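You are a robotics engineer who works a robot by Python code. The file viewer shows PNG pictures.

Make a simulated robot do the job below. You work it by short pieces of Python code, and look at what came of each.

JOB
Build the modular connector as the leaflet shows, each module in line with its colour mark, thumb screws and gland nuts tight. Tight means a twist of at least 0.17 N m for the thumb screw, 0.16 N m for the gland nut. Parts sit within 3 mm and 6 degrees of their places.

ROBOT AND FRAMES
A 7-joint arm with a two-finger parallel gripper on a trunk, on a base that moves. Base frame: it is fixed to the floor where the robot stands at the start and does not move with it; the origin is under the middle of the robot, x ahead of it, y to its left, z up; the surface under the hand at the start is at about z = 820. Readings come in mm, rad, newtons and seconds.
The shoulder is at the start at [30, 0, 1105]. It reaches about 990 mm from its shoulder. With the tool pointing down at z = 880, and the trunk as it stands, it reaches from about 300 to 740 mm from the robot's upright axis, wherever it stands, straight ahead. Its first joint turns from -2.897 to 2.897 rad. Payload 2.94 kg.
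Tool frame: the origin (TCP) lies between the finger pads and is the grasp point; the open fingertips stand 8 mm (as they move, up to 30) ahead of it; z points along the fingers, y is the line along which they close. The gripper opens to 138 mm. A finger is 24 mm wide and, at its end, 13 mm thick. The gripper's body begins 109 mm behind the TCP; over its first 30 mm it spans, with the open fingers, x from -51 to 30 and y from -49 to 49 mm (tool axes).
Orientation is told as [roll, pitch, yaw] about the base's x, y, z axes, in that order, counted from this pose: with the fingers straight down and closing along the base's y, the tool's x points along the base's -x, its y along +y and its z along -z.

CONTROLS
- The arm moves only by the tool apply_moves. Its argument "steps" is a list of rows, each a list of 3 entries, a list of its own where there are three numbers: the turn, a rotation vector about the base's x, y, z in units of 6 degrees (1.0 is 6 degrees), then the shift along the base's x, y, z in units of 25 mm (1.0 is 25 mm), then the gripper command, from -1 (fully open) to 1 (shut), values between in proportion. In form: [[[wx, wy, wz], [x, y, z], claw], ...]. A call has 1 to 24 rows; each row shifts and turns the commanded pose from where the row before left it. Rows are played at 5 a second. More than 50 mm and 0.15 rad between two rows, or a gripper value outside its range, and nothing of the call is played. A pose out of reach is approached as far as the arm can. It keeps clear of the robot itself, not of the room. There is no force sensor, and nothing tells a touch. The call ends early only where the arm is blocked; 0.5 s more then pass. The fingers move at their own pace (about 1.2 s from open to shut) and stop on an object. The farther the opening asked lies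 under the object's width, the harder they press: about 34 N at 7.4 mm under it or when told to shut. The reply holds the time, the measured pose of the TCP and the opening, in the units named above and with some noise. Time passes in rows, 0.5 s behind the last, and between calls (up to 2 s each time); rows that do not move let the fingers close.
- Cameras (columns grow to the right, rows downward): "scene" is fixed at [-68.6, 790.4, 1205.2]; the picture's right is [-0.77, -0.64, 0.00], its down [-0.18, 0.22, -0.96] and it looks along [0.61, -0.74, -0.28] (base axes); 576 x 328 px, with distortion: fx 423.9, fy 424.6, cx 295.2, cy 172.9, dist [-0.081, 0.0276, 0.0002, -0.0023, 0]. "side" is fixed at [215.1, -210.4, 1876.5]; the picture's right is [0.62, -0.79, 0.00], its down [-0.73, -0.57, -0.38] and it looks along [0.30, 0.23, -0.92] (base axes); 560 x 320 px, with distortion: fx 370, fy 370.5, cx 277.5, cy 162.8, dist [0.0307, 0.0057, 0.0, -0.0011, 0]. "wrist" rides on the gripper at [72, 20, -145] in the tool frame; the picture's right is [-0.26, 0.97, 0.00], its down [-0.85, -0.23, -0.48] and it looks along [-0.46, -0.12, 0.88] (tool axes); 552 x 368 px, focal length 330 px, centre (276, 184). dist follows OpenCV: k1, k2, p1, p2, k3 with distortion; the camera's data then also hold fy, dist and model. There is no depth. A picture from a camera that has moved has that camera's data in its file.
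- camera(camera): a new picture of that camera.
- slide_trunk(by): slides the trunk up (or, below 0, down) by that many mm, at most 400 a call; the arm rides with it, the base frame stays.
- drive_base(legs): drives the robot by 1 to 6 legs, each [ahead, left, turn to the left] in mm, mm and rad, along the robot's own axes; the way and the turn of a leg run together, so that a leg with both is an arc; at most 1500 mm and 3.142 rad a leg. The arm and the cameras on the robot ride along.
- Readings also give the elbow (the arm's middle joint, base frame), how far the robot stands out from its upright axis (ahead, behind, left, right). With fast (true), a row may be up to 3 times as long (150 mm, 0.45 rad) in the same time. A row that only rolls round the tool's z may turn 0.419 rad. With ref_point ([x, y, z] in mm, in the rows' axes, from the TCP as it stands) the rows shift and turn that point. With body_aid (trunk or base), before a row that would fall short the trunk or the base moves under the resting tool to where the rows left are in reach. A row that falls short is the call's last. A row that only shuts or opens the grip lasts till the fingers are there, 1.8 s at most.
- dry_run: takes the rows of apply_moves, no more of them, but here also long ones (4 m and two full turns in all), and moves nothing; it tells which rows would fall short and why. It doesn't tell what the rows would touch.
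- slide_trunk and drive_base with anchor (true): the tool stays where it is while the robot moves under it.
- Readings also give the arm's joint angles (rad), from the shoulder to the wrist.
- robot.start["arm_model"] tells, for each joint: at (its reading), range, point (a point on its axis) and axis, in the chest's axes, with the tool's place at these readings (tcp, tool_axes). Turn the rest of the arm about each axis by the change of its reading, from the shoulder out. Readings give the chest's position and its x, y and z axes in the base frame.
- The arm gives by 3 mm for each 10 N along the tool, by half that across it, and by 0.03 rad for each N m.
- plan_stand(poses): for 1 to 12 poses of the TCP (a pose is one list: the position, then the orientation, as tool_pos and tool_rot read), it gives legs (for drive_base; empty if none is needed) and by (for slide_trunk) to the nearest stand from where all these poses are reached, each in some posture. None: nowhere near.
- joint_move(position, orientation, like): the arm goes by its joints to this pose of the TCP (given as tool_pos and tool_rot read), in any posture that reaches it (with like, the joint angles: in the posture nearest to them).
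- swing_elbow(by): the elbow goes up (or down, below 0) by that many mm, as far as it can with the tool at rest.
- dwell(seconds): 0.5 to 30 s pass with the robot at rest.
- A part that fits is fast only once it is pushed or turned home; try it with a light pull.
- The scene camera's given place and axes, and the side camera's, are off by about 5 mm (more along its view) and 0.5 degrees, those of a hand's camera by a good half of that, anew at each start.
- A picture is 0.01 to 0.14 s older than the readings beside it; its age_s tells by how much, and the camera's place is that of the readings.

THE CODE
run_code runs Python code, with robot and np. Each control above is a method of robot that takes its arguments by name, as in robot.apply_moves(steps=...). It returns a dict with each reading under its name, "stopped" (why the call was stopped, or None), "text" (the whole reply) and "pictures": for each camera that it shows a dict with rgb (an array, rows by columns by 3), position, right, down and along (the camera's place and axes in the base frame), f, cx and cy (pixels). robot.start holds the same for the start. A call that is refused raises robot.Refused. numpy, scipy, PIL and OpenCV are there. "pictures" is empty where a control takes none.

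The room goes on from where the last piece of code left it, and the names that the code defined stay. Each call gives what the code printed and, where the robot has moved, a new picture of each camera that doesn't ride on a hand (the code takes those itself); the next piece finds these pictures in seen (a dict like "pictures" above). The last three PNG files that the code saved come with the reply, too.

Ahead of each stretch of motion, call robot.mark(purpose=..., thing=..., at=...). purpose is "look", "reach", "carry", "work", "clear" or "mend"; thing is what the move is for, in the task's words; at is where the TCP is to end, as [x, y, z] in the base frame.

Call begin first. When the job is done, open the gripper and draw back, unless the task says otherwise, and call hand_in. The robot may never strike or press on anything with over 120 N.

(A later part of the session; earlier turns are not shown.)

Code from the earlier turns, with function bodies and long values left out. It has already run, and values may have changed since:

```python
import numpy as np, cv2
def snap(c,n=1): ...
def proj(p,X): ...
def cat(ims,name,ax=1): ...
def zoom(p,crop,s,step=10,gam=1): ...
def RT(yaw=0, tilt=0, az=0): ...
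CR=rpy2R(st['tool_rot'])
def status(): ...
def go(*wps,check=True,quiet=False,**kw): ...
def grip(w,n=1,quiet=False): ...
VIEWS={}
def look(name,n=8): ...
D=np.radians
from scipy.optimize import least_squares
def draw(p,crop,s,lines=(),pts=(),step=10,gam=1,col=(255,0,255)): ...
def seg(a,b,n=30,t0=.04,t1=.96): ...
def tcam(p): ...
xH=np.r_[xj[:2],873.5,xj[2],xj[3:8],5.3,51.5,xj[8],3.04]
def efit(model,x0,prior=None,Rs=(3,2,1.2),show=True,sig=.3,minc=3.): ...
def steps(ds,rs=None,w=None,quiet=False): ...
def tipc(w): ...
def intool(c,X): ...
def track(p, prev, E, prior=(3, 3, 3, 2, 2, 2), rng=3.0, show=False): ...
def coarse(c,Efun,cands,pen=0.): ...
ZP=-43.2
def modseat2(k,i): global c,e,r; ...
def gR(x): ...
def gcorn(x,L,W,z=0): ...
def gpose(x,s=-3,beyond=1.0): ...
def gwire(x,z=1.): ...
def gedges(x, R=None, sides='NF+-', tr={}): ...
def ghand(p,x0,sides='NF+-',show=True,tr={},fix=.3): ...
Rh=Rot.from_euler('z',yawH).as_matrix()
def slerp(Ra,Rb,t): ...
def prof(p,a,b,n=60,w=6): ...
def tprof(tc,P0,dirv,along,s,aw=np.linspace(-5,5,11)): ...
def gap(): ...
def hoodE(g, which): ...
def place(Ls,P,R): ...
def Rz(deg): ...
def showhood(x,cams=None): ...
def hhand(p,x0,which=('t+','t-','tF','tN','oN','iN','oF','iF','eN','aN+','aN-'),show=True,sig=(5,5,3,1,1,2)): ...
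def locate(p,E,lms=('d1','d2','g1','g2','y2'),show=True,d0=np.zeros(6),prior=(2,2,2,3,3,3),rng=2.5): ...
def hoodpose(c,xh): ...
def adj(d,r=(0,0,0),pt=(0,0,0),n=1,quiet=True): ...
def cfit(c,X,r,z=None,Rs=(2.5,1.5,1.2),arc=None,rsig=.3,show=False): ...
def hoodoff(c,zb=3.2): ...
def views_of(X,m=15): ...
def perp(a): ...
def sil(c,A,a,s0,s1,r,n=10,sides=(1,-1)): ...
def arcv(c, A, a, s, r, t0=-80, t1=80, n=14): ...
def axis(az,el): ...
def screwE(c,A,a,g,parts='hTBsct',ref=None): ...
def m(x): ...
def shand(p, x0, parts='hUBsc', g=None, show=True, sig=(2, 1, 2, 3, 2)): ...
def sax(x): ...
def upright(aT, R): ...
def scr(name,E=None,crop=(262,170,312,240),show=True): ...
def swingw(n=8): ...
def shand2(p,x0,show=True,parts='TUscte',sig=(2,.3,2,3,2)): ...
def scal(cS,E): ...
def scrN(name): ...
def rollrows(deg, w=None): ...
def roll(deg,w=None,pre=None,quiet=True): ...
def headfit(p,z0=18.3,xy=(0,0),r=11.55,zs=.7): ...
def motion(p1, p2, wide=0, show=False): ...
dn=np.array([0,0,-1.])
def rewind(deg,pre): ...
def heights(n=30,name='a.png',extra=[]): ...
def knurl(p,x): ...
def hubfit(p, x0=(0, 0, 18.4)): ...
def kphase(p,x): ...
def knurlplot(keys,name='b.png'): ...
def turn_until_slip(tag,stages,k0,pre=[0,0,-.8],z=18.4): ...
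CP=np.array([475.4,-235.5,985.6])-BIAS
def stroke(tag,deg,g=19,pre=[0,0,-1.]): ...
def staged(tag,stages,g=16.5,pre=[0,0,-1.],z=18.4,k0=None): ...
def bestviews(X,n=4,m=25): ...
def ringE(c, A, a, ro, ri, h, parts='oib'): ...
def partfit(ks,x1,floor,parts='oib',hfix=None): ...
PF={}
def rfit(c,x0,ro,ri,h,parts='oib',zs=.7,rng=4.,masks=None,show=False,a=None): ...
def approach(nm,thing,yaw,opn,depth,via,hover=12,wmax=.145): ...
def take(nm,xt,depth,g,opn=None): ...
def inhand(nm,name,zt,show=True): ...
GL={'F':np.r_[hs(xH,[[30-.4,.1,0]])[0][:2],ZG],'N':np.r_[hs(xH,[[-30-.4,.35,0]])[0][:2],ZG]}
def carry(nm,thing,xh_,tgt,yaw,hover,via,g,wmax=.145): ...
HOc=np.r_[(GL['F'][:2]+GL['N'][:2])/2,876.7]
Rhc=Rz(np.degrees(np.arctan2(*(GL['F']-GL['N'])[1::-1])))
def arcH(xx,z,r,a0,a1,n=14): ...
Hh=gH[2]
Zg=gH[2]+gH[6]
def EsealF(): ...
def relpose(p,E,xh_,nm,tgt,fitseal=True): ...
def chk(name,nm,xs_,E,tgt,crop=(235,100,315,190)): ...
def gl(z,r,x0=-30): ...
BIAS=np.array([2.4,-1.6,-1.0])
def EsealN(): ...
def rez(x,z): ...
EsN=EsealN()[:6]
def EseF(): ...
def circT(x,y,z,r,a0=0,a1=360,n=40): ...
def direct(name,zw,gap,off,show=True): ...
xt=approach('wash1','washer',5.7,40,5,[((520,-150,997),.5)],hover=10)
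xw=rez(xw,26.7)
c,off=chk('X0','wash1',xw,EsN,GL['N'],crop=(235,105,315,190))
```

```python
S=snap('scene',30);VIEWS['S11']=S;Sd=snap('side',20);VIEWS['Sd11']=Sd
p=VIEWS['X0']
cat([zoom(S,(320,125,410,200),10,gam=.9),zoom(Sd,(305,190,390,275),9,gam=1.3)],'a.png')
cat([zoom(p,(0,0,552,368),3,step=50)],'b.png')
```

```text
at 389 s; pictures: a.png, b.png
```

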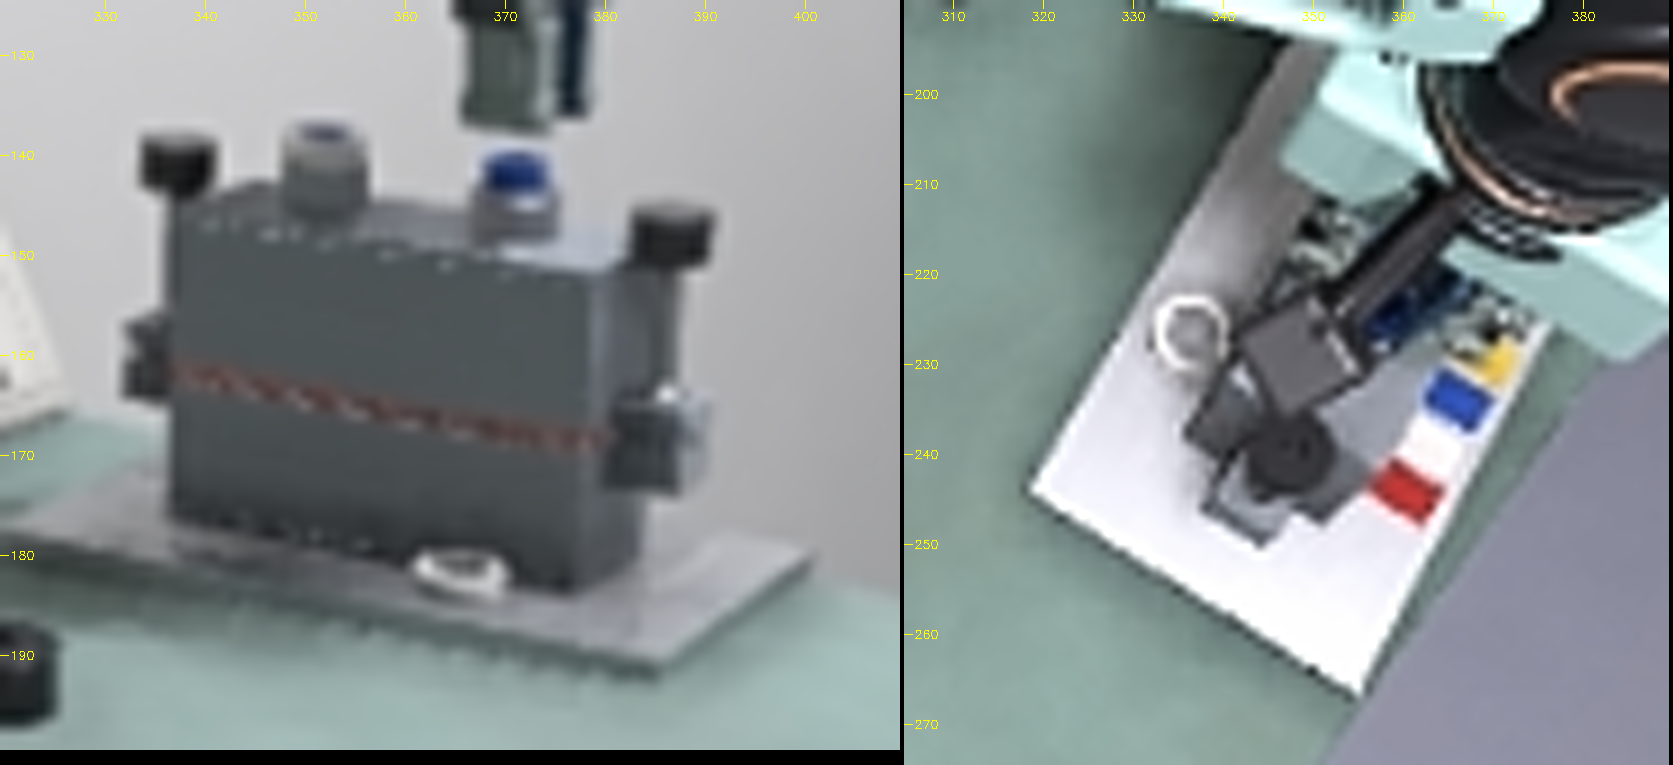

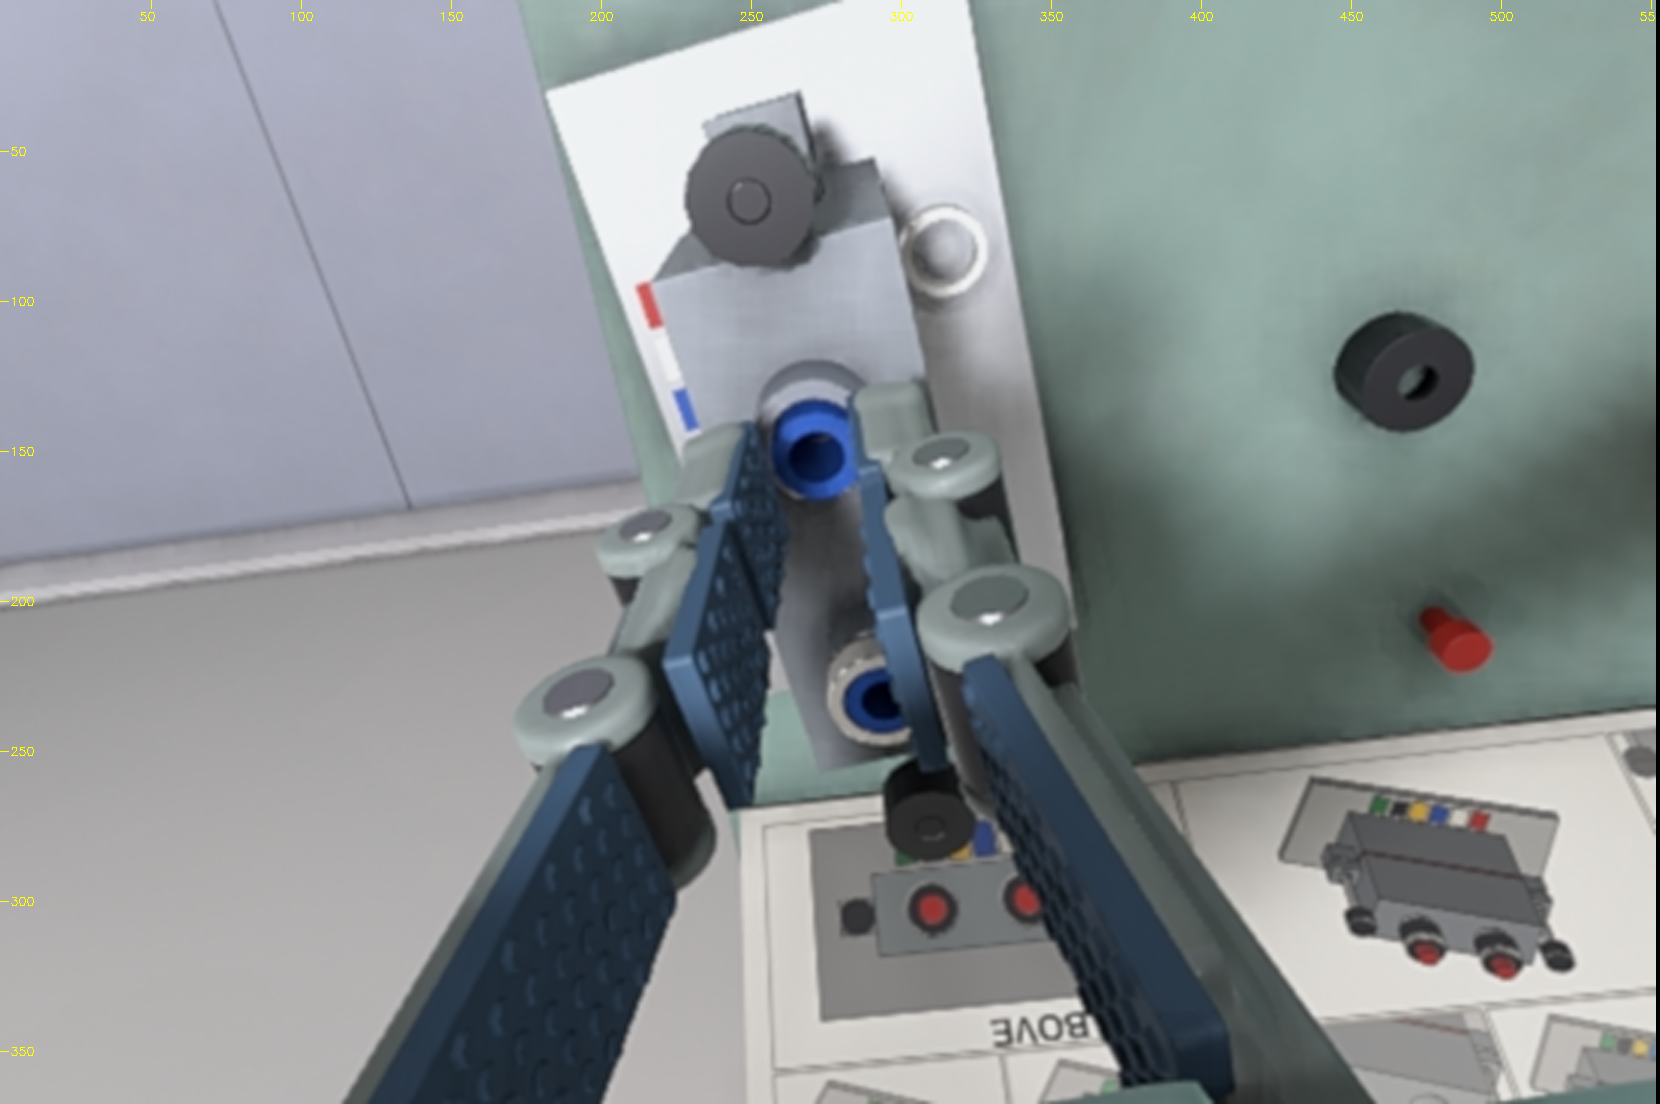

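```python
print(xH,HOc,Hh,Zg)
p=VIEWS['X0']
EH2=place([seg([-66,25.15,Hh],[-40,25.15,Hh],12),seg([-66,-25.15,Hh],[-38,-25.15,Hh],14),seg([-66.1,-25,Hh],[-66.1,-10,Hh],8),seg([-66.1,10,Hh],[-66.1,25,Hh],8),arcH(-30,Zg,12.94,150,230),arcH(-30,Hh,12.94,135,205),seg([35,-25.15,Hh],[66,-25.15,Hh],10)],HOc,Rhc)
c=track(p,None,EH2,prior=(3,3,2,4,4,4),show=True)
def hit(c,uv,z):
    r=least_squares(lambda v:proj(c,np.array([[v[0],v[1],z]]))[0]-uv,[500,-200]);return np.r_[r.x,z]
for z in (830,832,834): print(z,((hit(c,np.array([313.5,83.]),z)-HOc)@Rh).round(1))
x0=hit(c,np.array([313.5,83.]),832.)
x=rfit(c,x0,12.4,9.1,7.1,'oi',zs=3,rng=2,show=True);print(((x-HOc)@Rh).round(2))
cat([draw(c,(280,45,345,115),12,lines=ringE(c,x,dn,12.4,9.1,7.1,'oib'),gam=1.6),zoom(VIEWS['S11'],(350,40,415,140),9)],'a.png')
```

```text
[ 544.27776131 -233.86754395  873.5           5.70826466  131.08662456   49.93709003  123.78018016   41.59737103  155.97050584    5.3          51.5
   43.16834282    3.04      ] [ 543.85736558 -233.68344499  876.7       ] 47.43473758234939 61.667646849447706
shift [-0.15  1.38  1.34 -0.27  0.86 -4.37] rms 0.23
830 [-35.9  38.9 -46.7]
832 [-36.3  38.8 -44.7]
834 [-36.8  38.7 -42.7]
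x [ 503.53 -198.61  837.41] n 81 rms 0.36 bad edges []
[-36.64  38.91 -39.29]
at 389 s; pictures: a.png
```

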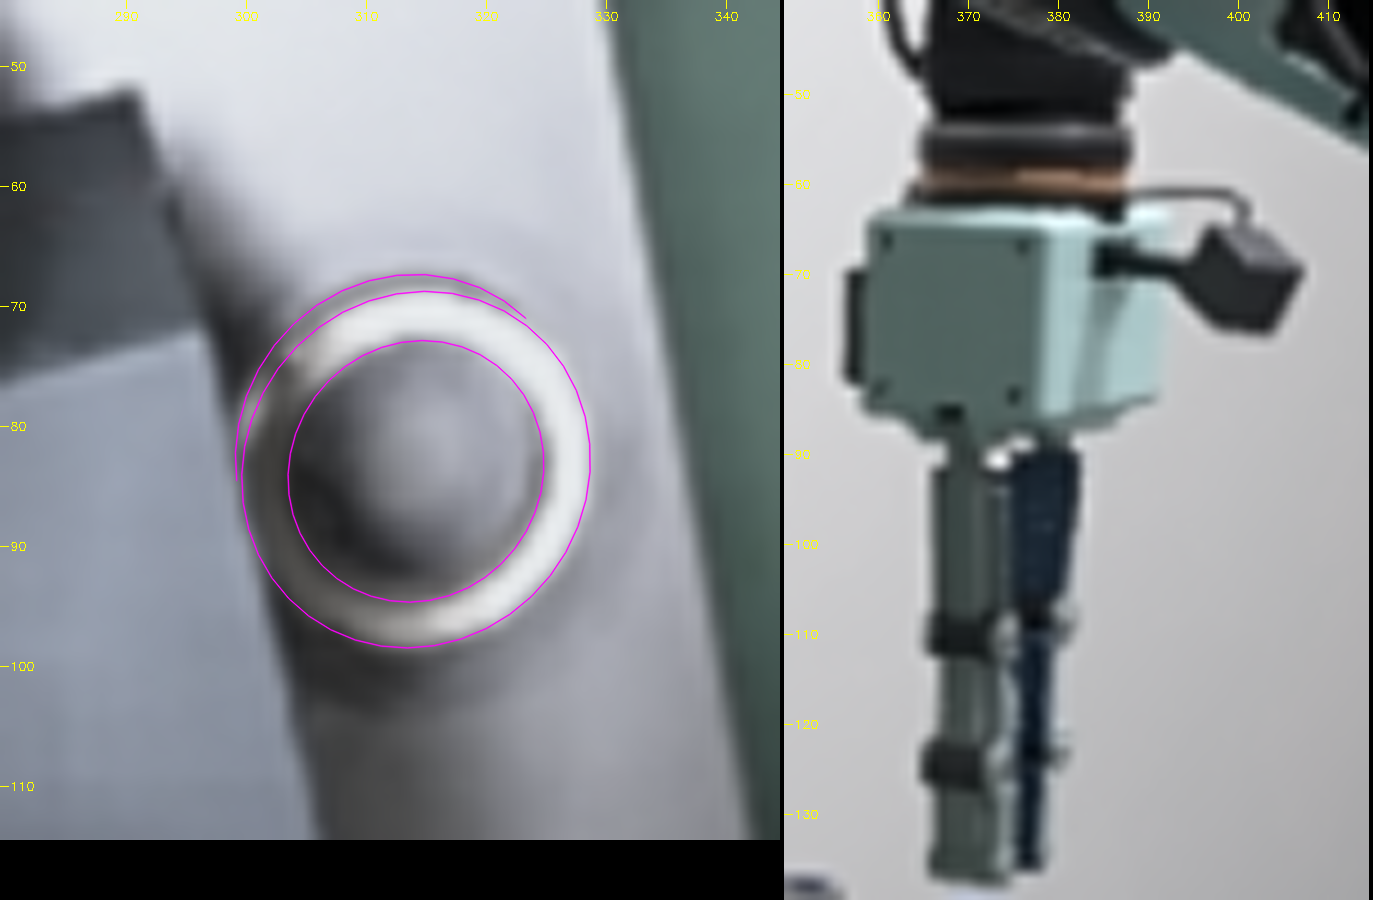

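```python
print('ZP',ZP,'plate top',873.5+ZP)
zpl=873.5+ZP
WB=hit(c,np.array([313.9,83.6]),zpl+7.1);wb=(WB-HOc)@Rh;print(WB,wb)
R95=RT(D(95.7))
Pg=WB+Rh@np.array([0,5.5,0]);Pg[2]=zpl+1.3+tipc(25);print('grasp TCP',Pg)
robot.mark(purpose='mend',thing='washer',at=[float(v) for v in Pg-BIAS])
pre=Pg-BIAS+Rh@np.array([0,4,0]);pre[2]=960
mid=pre.copy();mid[2]=995
go((CP*.45+mid*.55+[0,0,6],slerp(CR,R95,.55),40),(mid,slerp(CR,R95,.95),40),(pre,R95,40),settle=1,wmax=.145)
p=look('M0')
cat([zoom(p,(0,0,552,368),3,step=50)],'b.png')
```

```text
ZP -43.2 plate top 830.3
[ 503.2090354 -198.7959251  837.4      ] [-36.97556352  38.75865701 -39.3       ]
grasp TCP [ 502.6618216  -193.32321489  862.77435476]
t 391.7 cmd [ 499.9 -187.7  960. ] read [504.5, -188.9, 958.1] cam-cmd [ 3.25  0.24 -1.8 ] rot err mrad [0.6 3.5 5.3] w 39.7 q [-0.475, 0.939, -1.286, 1.667, -2.206, -1.288, 0.464]
at 392 s; pictures: scene, side, b.png
```

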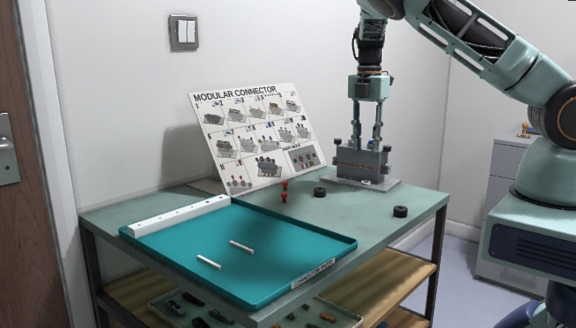

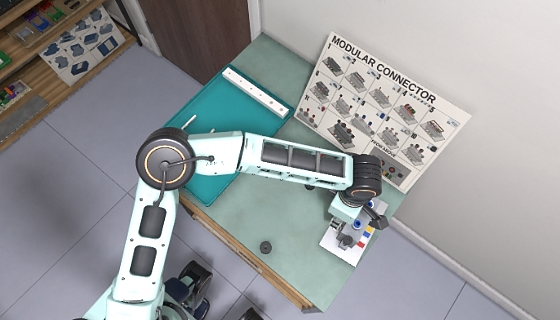

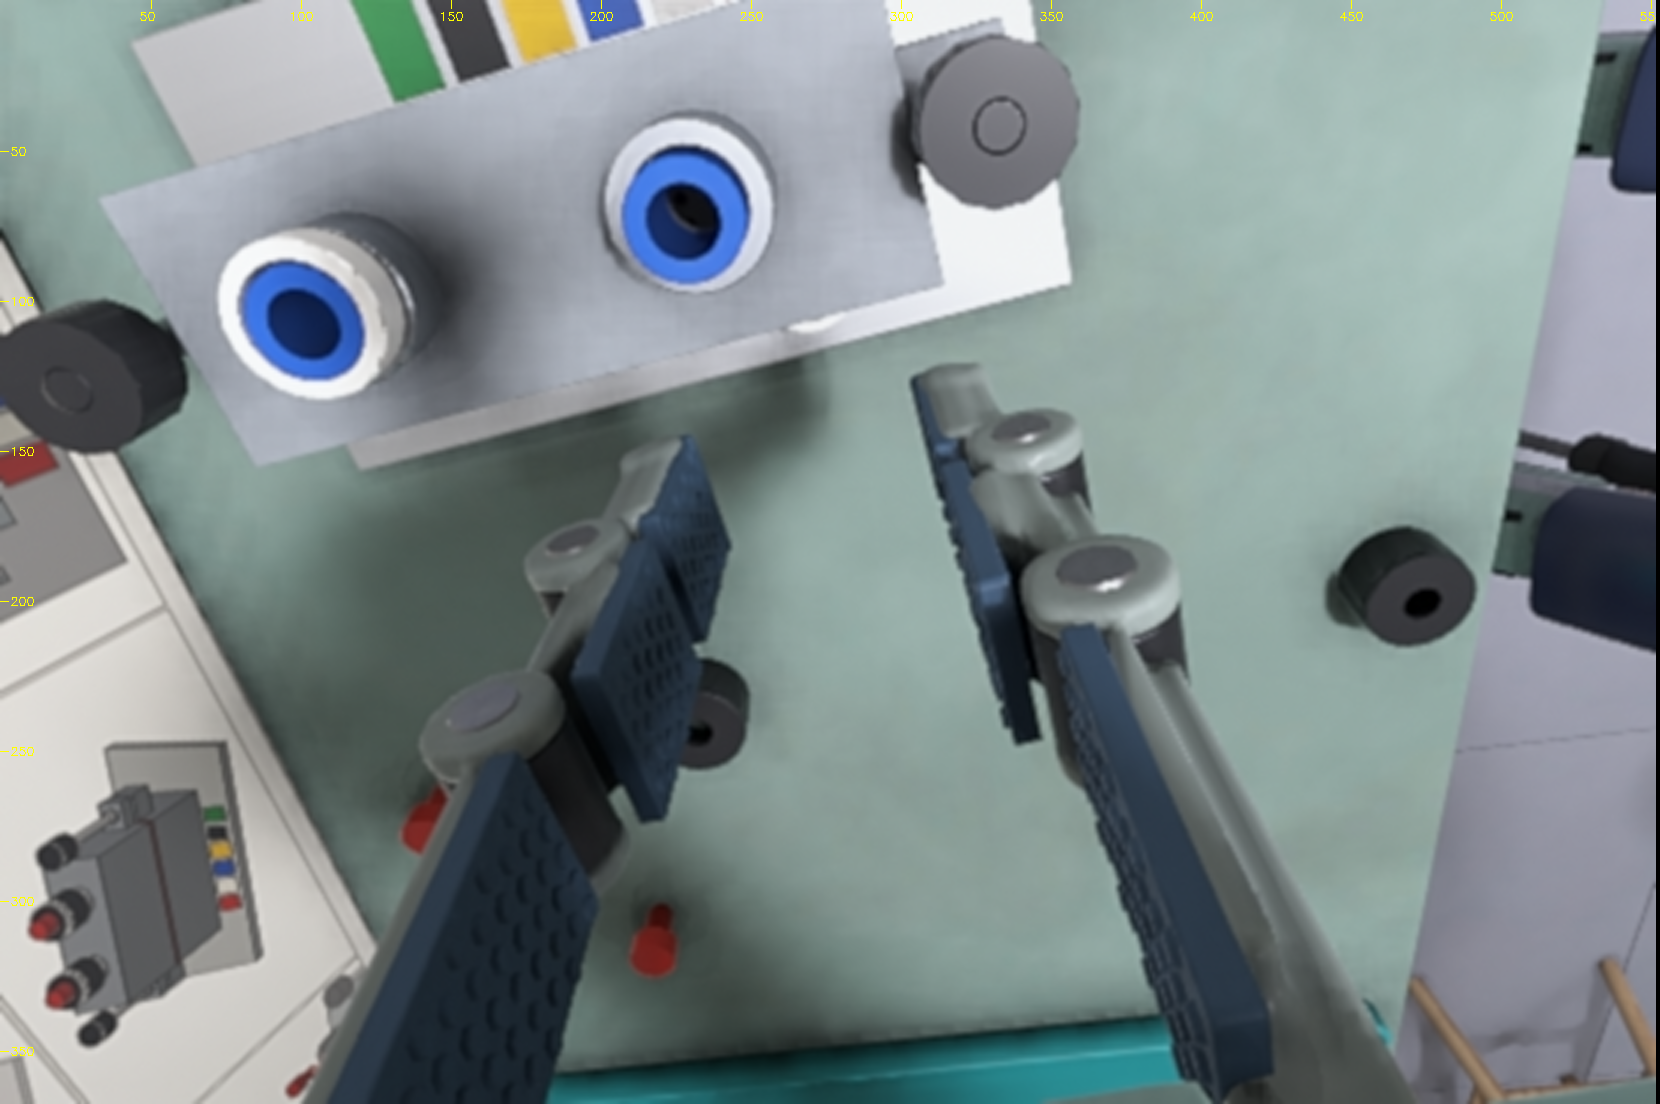

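```python
EM=place([seg([-66,25.15,Hh],[66,25.15,Hh],40),seg([-30,-25.15,Hh],[66,-25.15,Hh],30),seg([-66.1,12,Hh],[-66.1,25,Hh],8),seg([66.1,-25,Hh],[66.1,-5,Hh],10),seg([66.1,12,Hh],[66.1,25,Hh],8),arcH(-30,Zg,12.94,0,360,40)],HOc,Rhc)
c=track(VIEWS['M0'],None,EM,prior=(3,3,2,4,4,4),show=True)
print('tcp in housing',((c['tp']-HOc)@Rh).round(2),'true-cmd',(c['tp']-CP).round(2))
b=(c['tp']-CP)*.6+BIAS*.4
tgt=Pg-b+Rh@np.array([0,1.,0])+[0,0,14]
go((tgt+Rh@np.array([0,1.5,0])+[0,0,35],R95,40),(tgt,R95,40),vmax=28,settle=1)
p=look('M1');S=snap('scene',30);VIEWS['S12']=S
cat([zoom(p,(0,0,552,368),2,step=50),zoom(S,(335,90,400,200),7)],'b.png')
```

```text
shift [-0.32 -0.12  0.56  0.78  0.46 -2.07] rms 0.53
tcp in housing [-36.28  49.91  82.05] true-cmd [ 2.93  0.12 -1.25]
t 393.1 cmd [ 499.8 -191.8  877.9] read [503.1, -193.3, 878.2] cam-cmd [3.39 0.41 0.77] rot err mrad [0.3 2.7 5.2] w 39.7 q [-0.424, 1.031, -1.171, 1.721, -2.098, -1.154, 0.4]
at 393 s; pictures: scene, side, b.png
```

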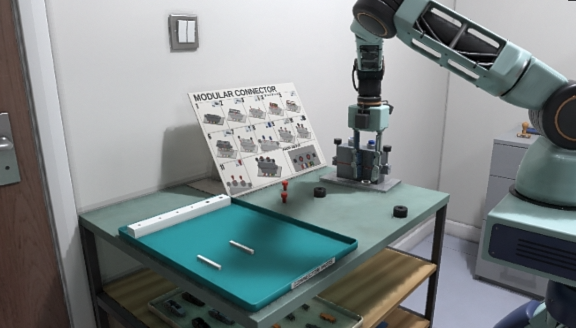

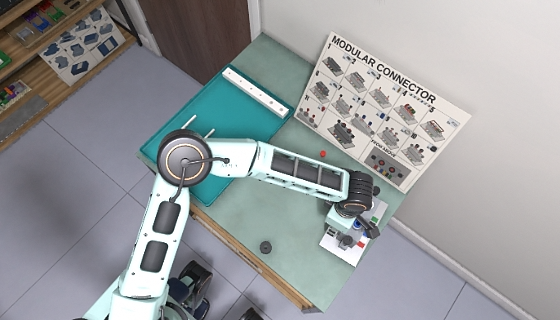

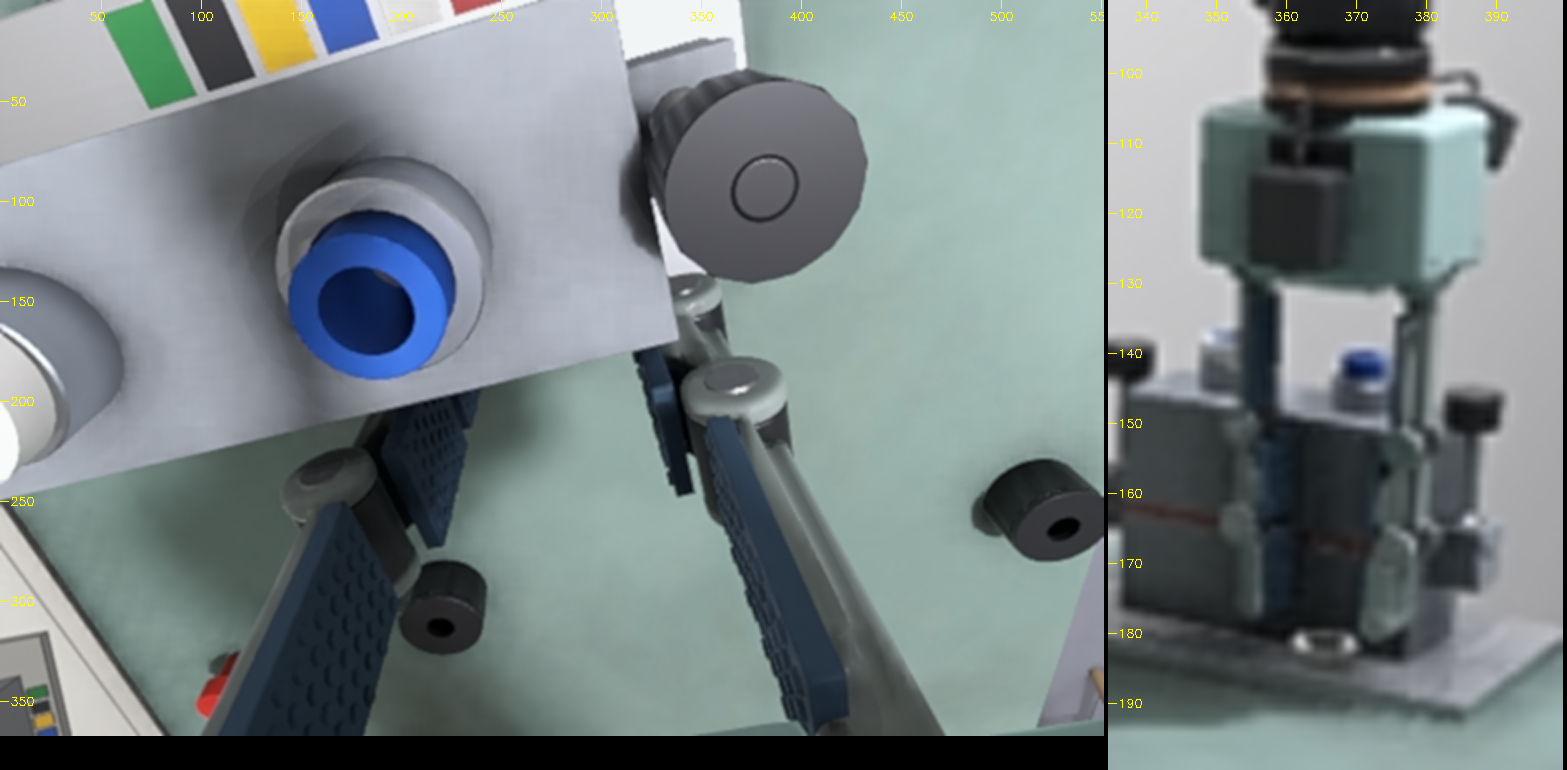

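```python
EM1=place([seg([-66,25.15,Hh],[10,25.15,Hh],40),seg([-55,-25.15,Hh],[25,-25.15,Hh],30),seg([-66.1,12,Hh],[-66.1,25,Hh],8),seg([-66.1,-25,Hh],[-66.1,-12,Hh],8),arcH(-30,Zg,12.94,120,400,40),arcH(-30,Hh,12.94,170,280)],HOc,Rhc)
c=track(VIEWS['M1'],None,EM1,prior=(3,3,2,4,4,4),show=True)
print('tcp in housing',((c['tp']-HOc)@Rh).round(2),'true-cmd',(c['tp']-CP).round(2),'to go',((Pg-c['tp'])@Rh).round(2))
x0=np.array(GL['N'],float)+[0,0,8]
x=efit(lambda z:[(c,L) for L in ringE(c,z,dn,8.92,5.25,8,'oi')],x0,None,Rs=(3,2,1.2))
cat([draw(c,(0,0,440,260),4,step=50,lines=EM1+ringE(c,x,dn,8.92,5.25,8,'oi'))],'b.png')
```

```text
shift [-1.38 -0.65 -0.05 -4.44 -4.46 -5.47] rms 0.46
tcp in housing [-37.65  45.66   1.94] true-cmd [ 2.01 -0.24  0.71] to go [  0.67  -1.4  -15.86]
x [ 513.23 -236.6   947.91] n 78 rms 0.53 bad edges [(1, 0.67)]
at 393 s; pictures: b.png
```

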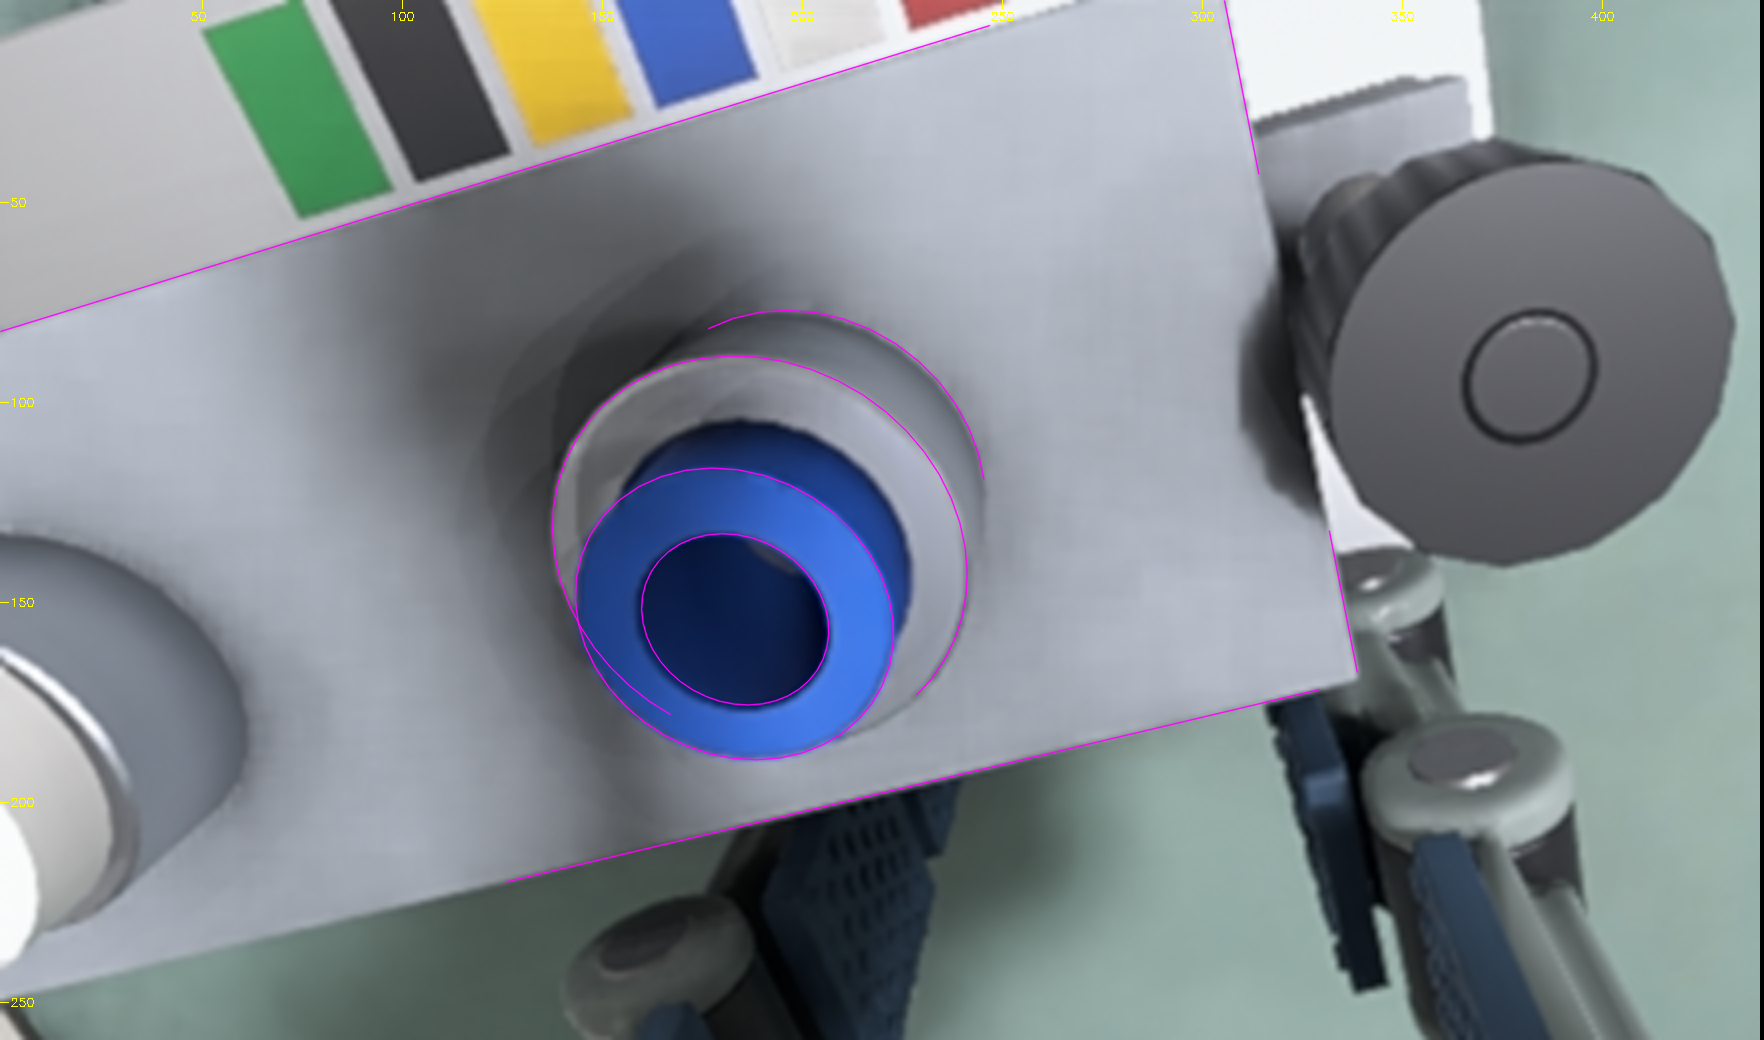

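```python
d=Rh@np.array([.7,-1.5,-15.3])
go((CP+d*[1,1,.5],CR,None),(CP+d,CR,None),vmax=12,quiet=True)
p=look('M2');c=track(p,None,EM1,prior=(3,3,2,4,4,4),show=True)
print('tcp in housing',((c['tp']-HOc)@Rh).round(2),'true-cmd',(c['tp']-CP).round(2),'to go',((Pg-c['tp'])@Rh).round(2));status()
S=snap('scene',30);VIEWS['S13']=S
cat([draw(c,(0,0,552,368),2,step=50,lines=EM1),zoom(S,(345,150,395,200),14,gam=.8)],'b.png')
```

```text
shift [-0.39 -0.91  0.34 -3.25 -0.17 -4.13] rms 0.41
tcp in housing [-36.49  44.93 -13.91] true-cmd [2.39 0.58 0.17] to go [-0.48 -0.68 -0.02]
t 394.1 cmd [ 500.7 -193.2  862.6] read [503.9, -192.8, 863.3] cam-cmd [ 2.78  1.49 -0.17] rot err mrad [-0.1  3.6  5.7] w 39.7 q [-0.415, 1.065, -1.159, 1.719, -2.063, -1.141, 0.386]
at 394 s; pictures: scene, side, b.png
```

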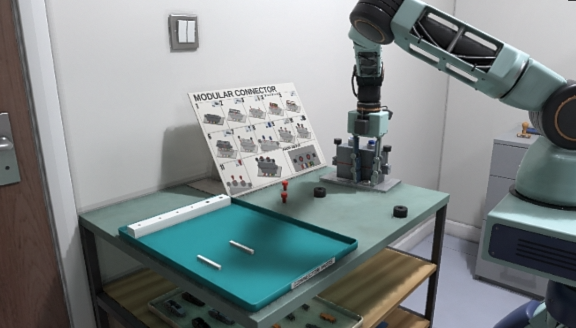

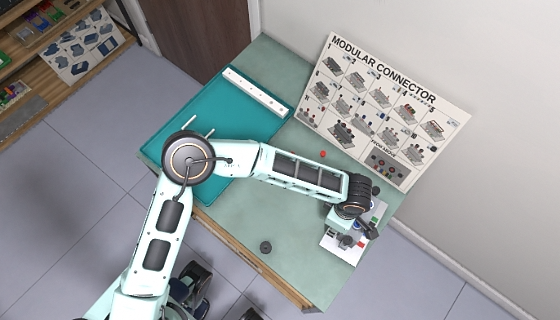

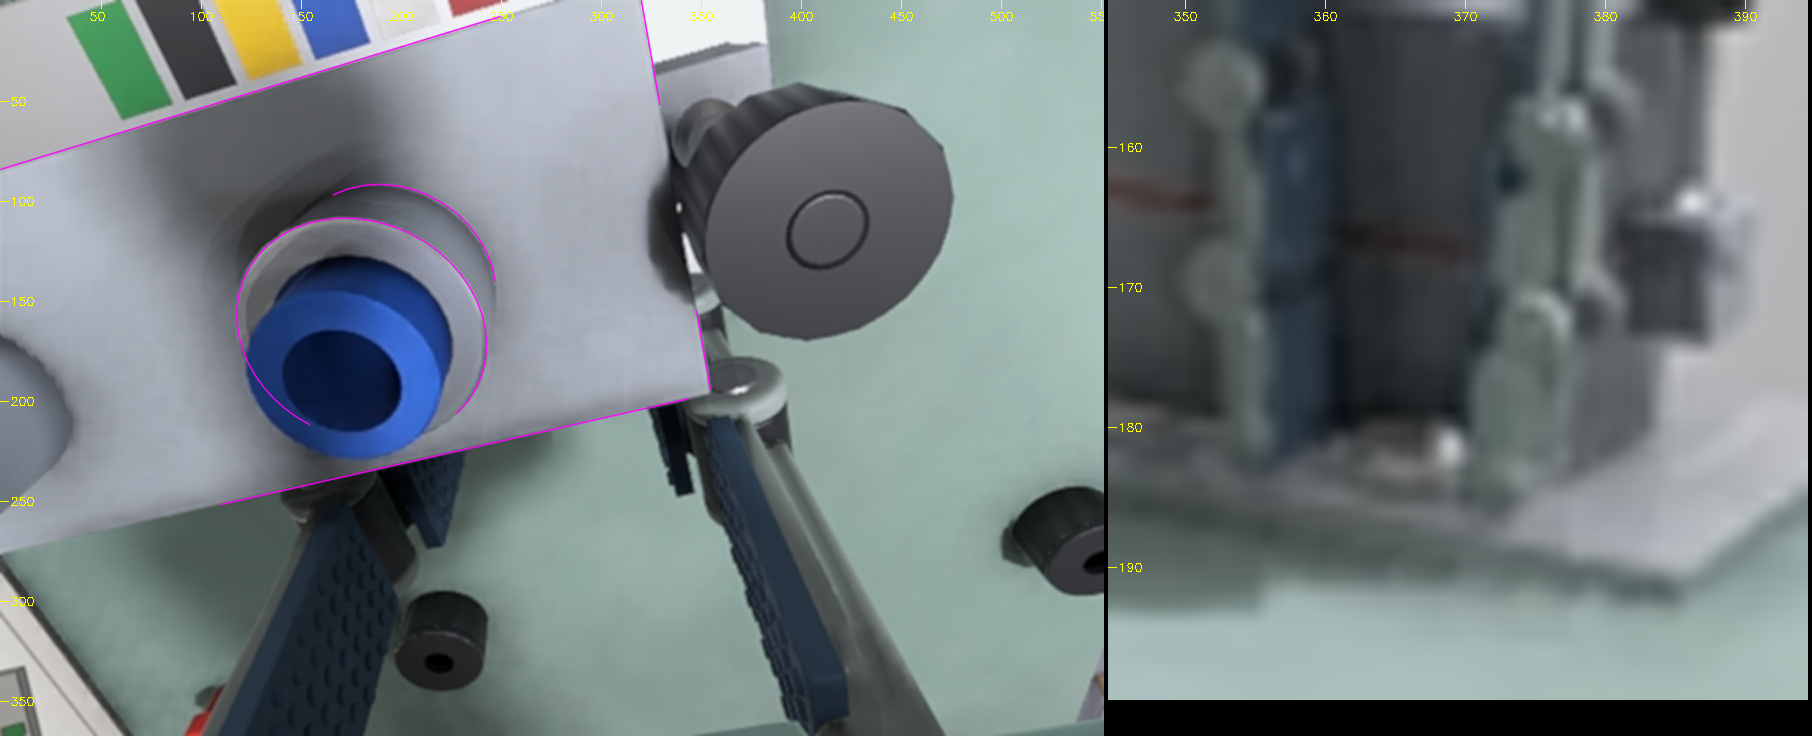

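```python
steps([Rh@np.array([-.4,-1.1,-.2])],w=34,quiet=True)
grip(17)
p=look('M3');c=track(p,None,EM1,prior=(3,3,2,4,4,4),show=True)
print('tcp in housing',((c['tp']-HOc)@Rh).round(2),'true-cmd',(c['tp']-CP).round(2),'washer in tool',intool(c,WB).round(2))
S=snap('scene',30);VIEWS['S14']=S
cat([zoom(S,(345,150,395,200),14,gam=.8)],'b.png')
```

```text
t 396.0 cmd [ 500.4 -194.3  862.4] read [504.2, -195.4, 861.4] cam-cmd [ 4.    0.27 -1.17] rot err mrad [2.4 2.1 4. ] w 24.9 q [-0.412, 1.066, -1.157, 1.717, -2.063, -1.14, 0.382]
shift [-1.89  0.84  0.16  2.78  7.41  0.87] rms 0.47
tcp in housing [-37.11  44.39 -15.28] true-cmd [ 2.12  1.11 -1.01] washer in tool [ 5.78 -0.32 23.98]
at 396 s; pictures: scene, side, b.png
```

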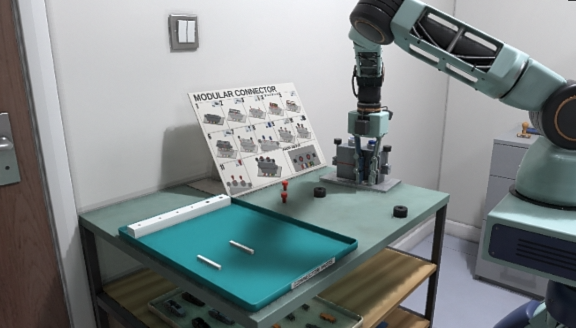

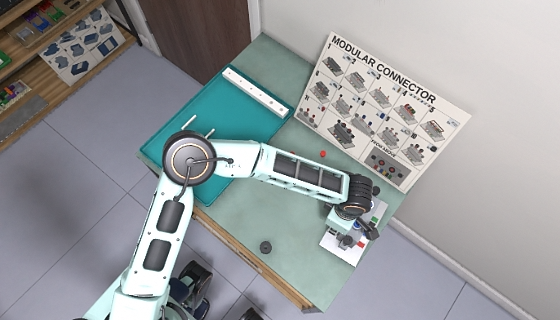

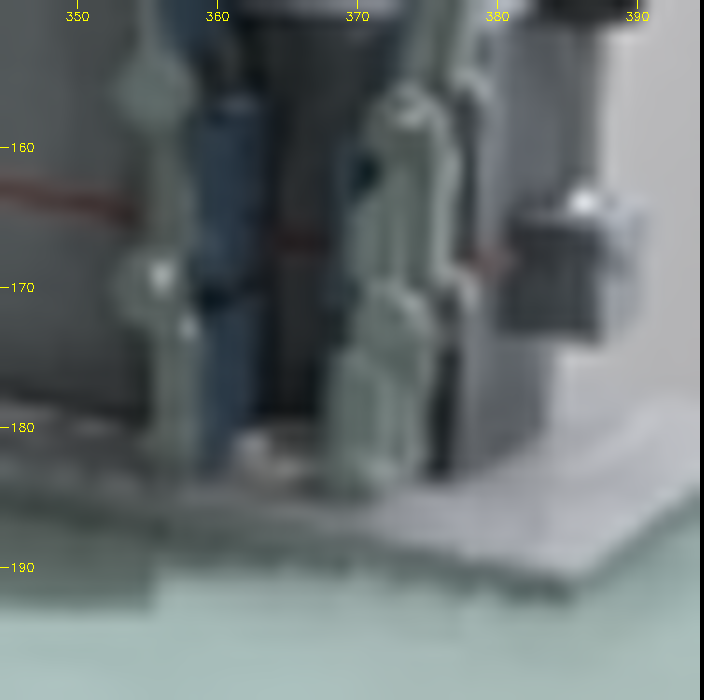

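```python
xw=np.array([5.6,0,24.8,0,0.]);bT=xw[:3]+[0,0,7.1]
b=np.array([2.6,0.,-.6]);P=np.array(GL['N'])-R95@bT-b
robot.mark(purpose='mend',thing='washer',at=[float(v) for v in P])
a=CP+Rh@np.array([0,7,18]);a2=a.copy();a2[2]=P[2]+26
go((a,R95,17),(a2,R95,17),(P+Rh@np.array([0,8,24]),R95,17),(P+[0,0,15],R95,17),vmax=26,settle=1)
x_=inhand('wash1','N0',24.8)
```

```text
t 398.3 cmd [ 510.8 -231.   985.9] read [513.9, -231.1, 985.5] cam-cmd [ 2.36  0.11 -0.81] rot err mrad [0.9 1.  5. ] w 24.9 q [-0.349, 0.934, -1.279, 1.538, -2.238, -1.36, 0.454]
in hand [ 1.541  0.241 25.521  0.027  0.006] rms 0.54
at 398 s; pictures: scene, side, a.png
```

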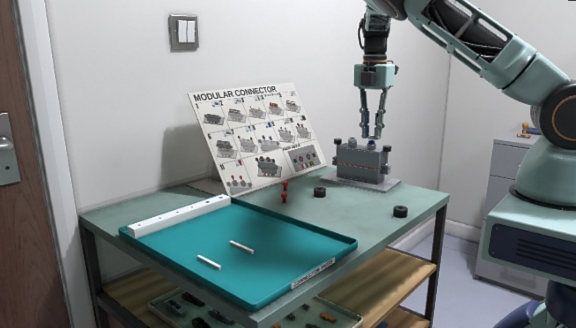

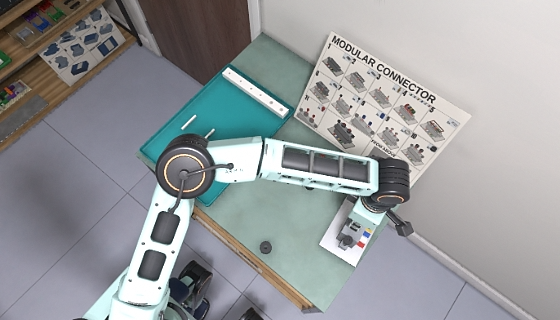

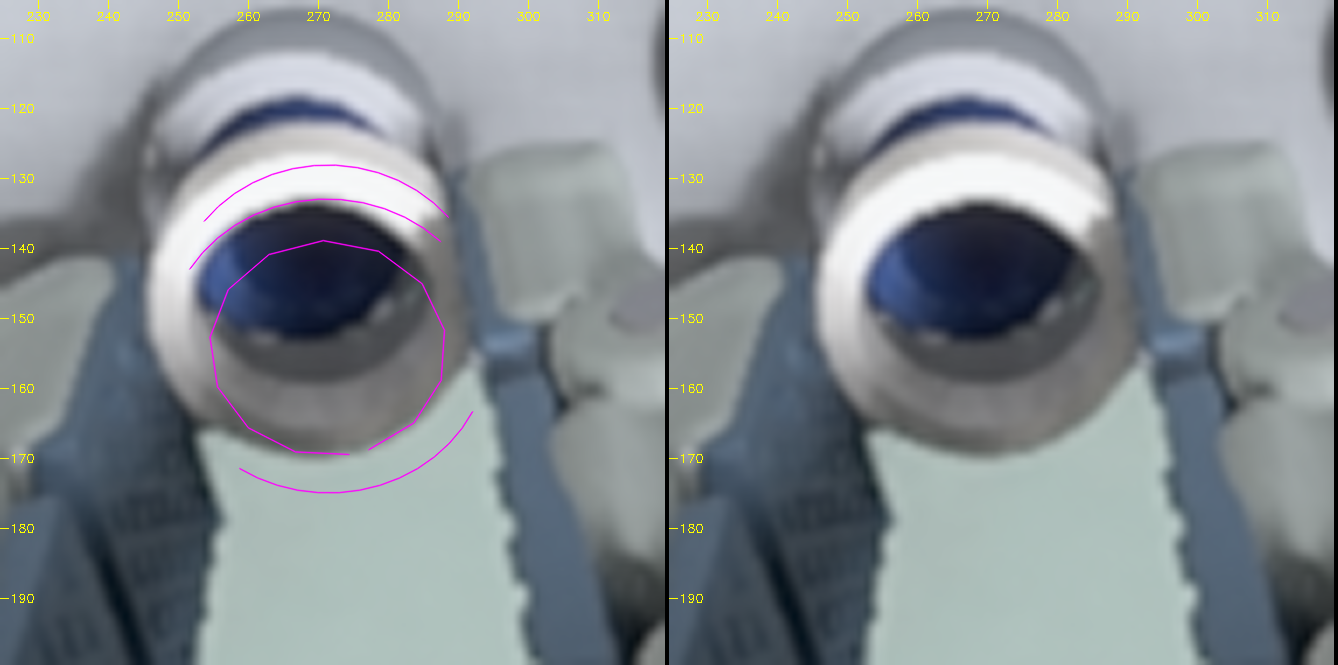

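```python
def inhand2(nm,name,x0,show=True,rng=2.5,crop=(225,100,320,190),zs=1.2,ts=.03):
    f=PF[nm];p=VIEWS[name] if name in VIEWS else look(name);tc=tcam(p);x0=np.array(x0,float)
    def E(x):
        a=np.array([x[3],x[4],1.]);a/=np.linalg.norm(a);t=D(np.linspace(-50,50,14))[:,None];u=np.cross([0,1.,0],a);u/=np.linalg.norm(u);v=np.cross(a,u);t2=D(np.linspace(0,360,40))[:,None]
        o=[x[:3]+f[3]*(np.cos(t+.15)*u+np.sin(t+.15)*v),x[:3]-f[3]*(np.cos(t)*u+np.sin(t)*v),x[:3]+a*f[5]+f[3]*(np.cos(t+.25)*u+np.sin(t+.25)*v)]
        if f[4]: o.append(x[:3]+f[4]*(np.cos(t2)*u+np.sin(t2)*v))
        if nm.startswith('wash'): o.append(x[:3]+a*f[5]-f[4]*(np.cos(t+.25)*u+np.sin(t+.25)*v))
        return o
    x=coarse(tc,E,[x0+[i,j,0,0,0] for i in np.arange(-rng,rng+.1,.25) for j in (-.5,0,.5)])
    x=efit(lambda x:[(tc,L) for L in E(x)],x,lambda x:(x-x0)/[9,.3,zs,ts,.02],Rs=(1.5,1.2),show=False);print('in hand',x.round(3),'rms',round(efit.rms,2))
    if show: cat([draw(tc,crop,8,lines=E(x),gam=.7),zoom(p,crop,8,gam=.7)],'b.png')
    return x
xw=inhand2('wash1','N0',[5.3,0,24.8,0,0])
EN95=place([seg([-66,25.15,Hh],[-60,25.15,Hh],6),seg([-50,-25.15,Hh],[66,-25.15,Hh],40),seg([5,25.15,Hh],[66,25.15,Hh],20),seg([-66.1,-25,Hh],[-66.1,-13,Hh],8),seg([66.1,-25,Hh],[66.1,-5,Hh],10),arcH(-30,Zg,12.94,215,330,20),arcH(-30,Hh,12.94,225,295)],HOc,Rhc)
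c,off=relpose(VIEWS['N0'],EN95,xw,'wash1',GL['N'])
cat([draw(c,(60,20,400,220),5,lines=EN95,step=50)],'a.png')
```

```text
in hand [ 5.518  0.041 23.998  0.001 -0.003] rms 0.44
bottom - target (housing axes) [-1.43  0.81 15.78] tilt [0.001 0.001] true-cmd [ 1.18  0.53 -0.59] rms 0.31
at 398 s; pictures: b.png, a.png
```

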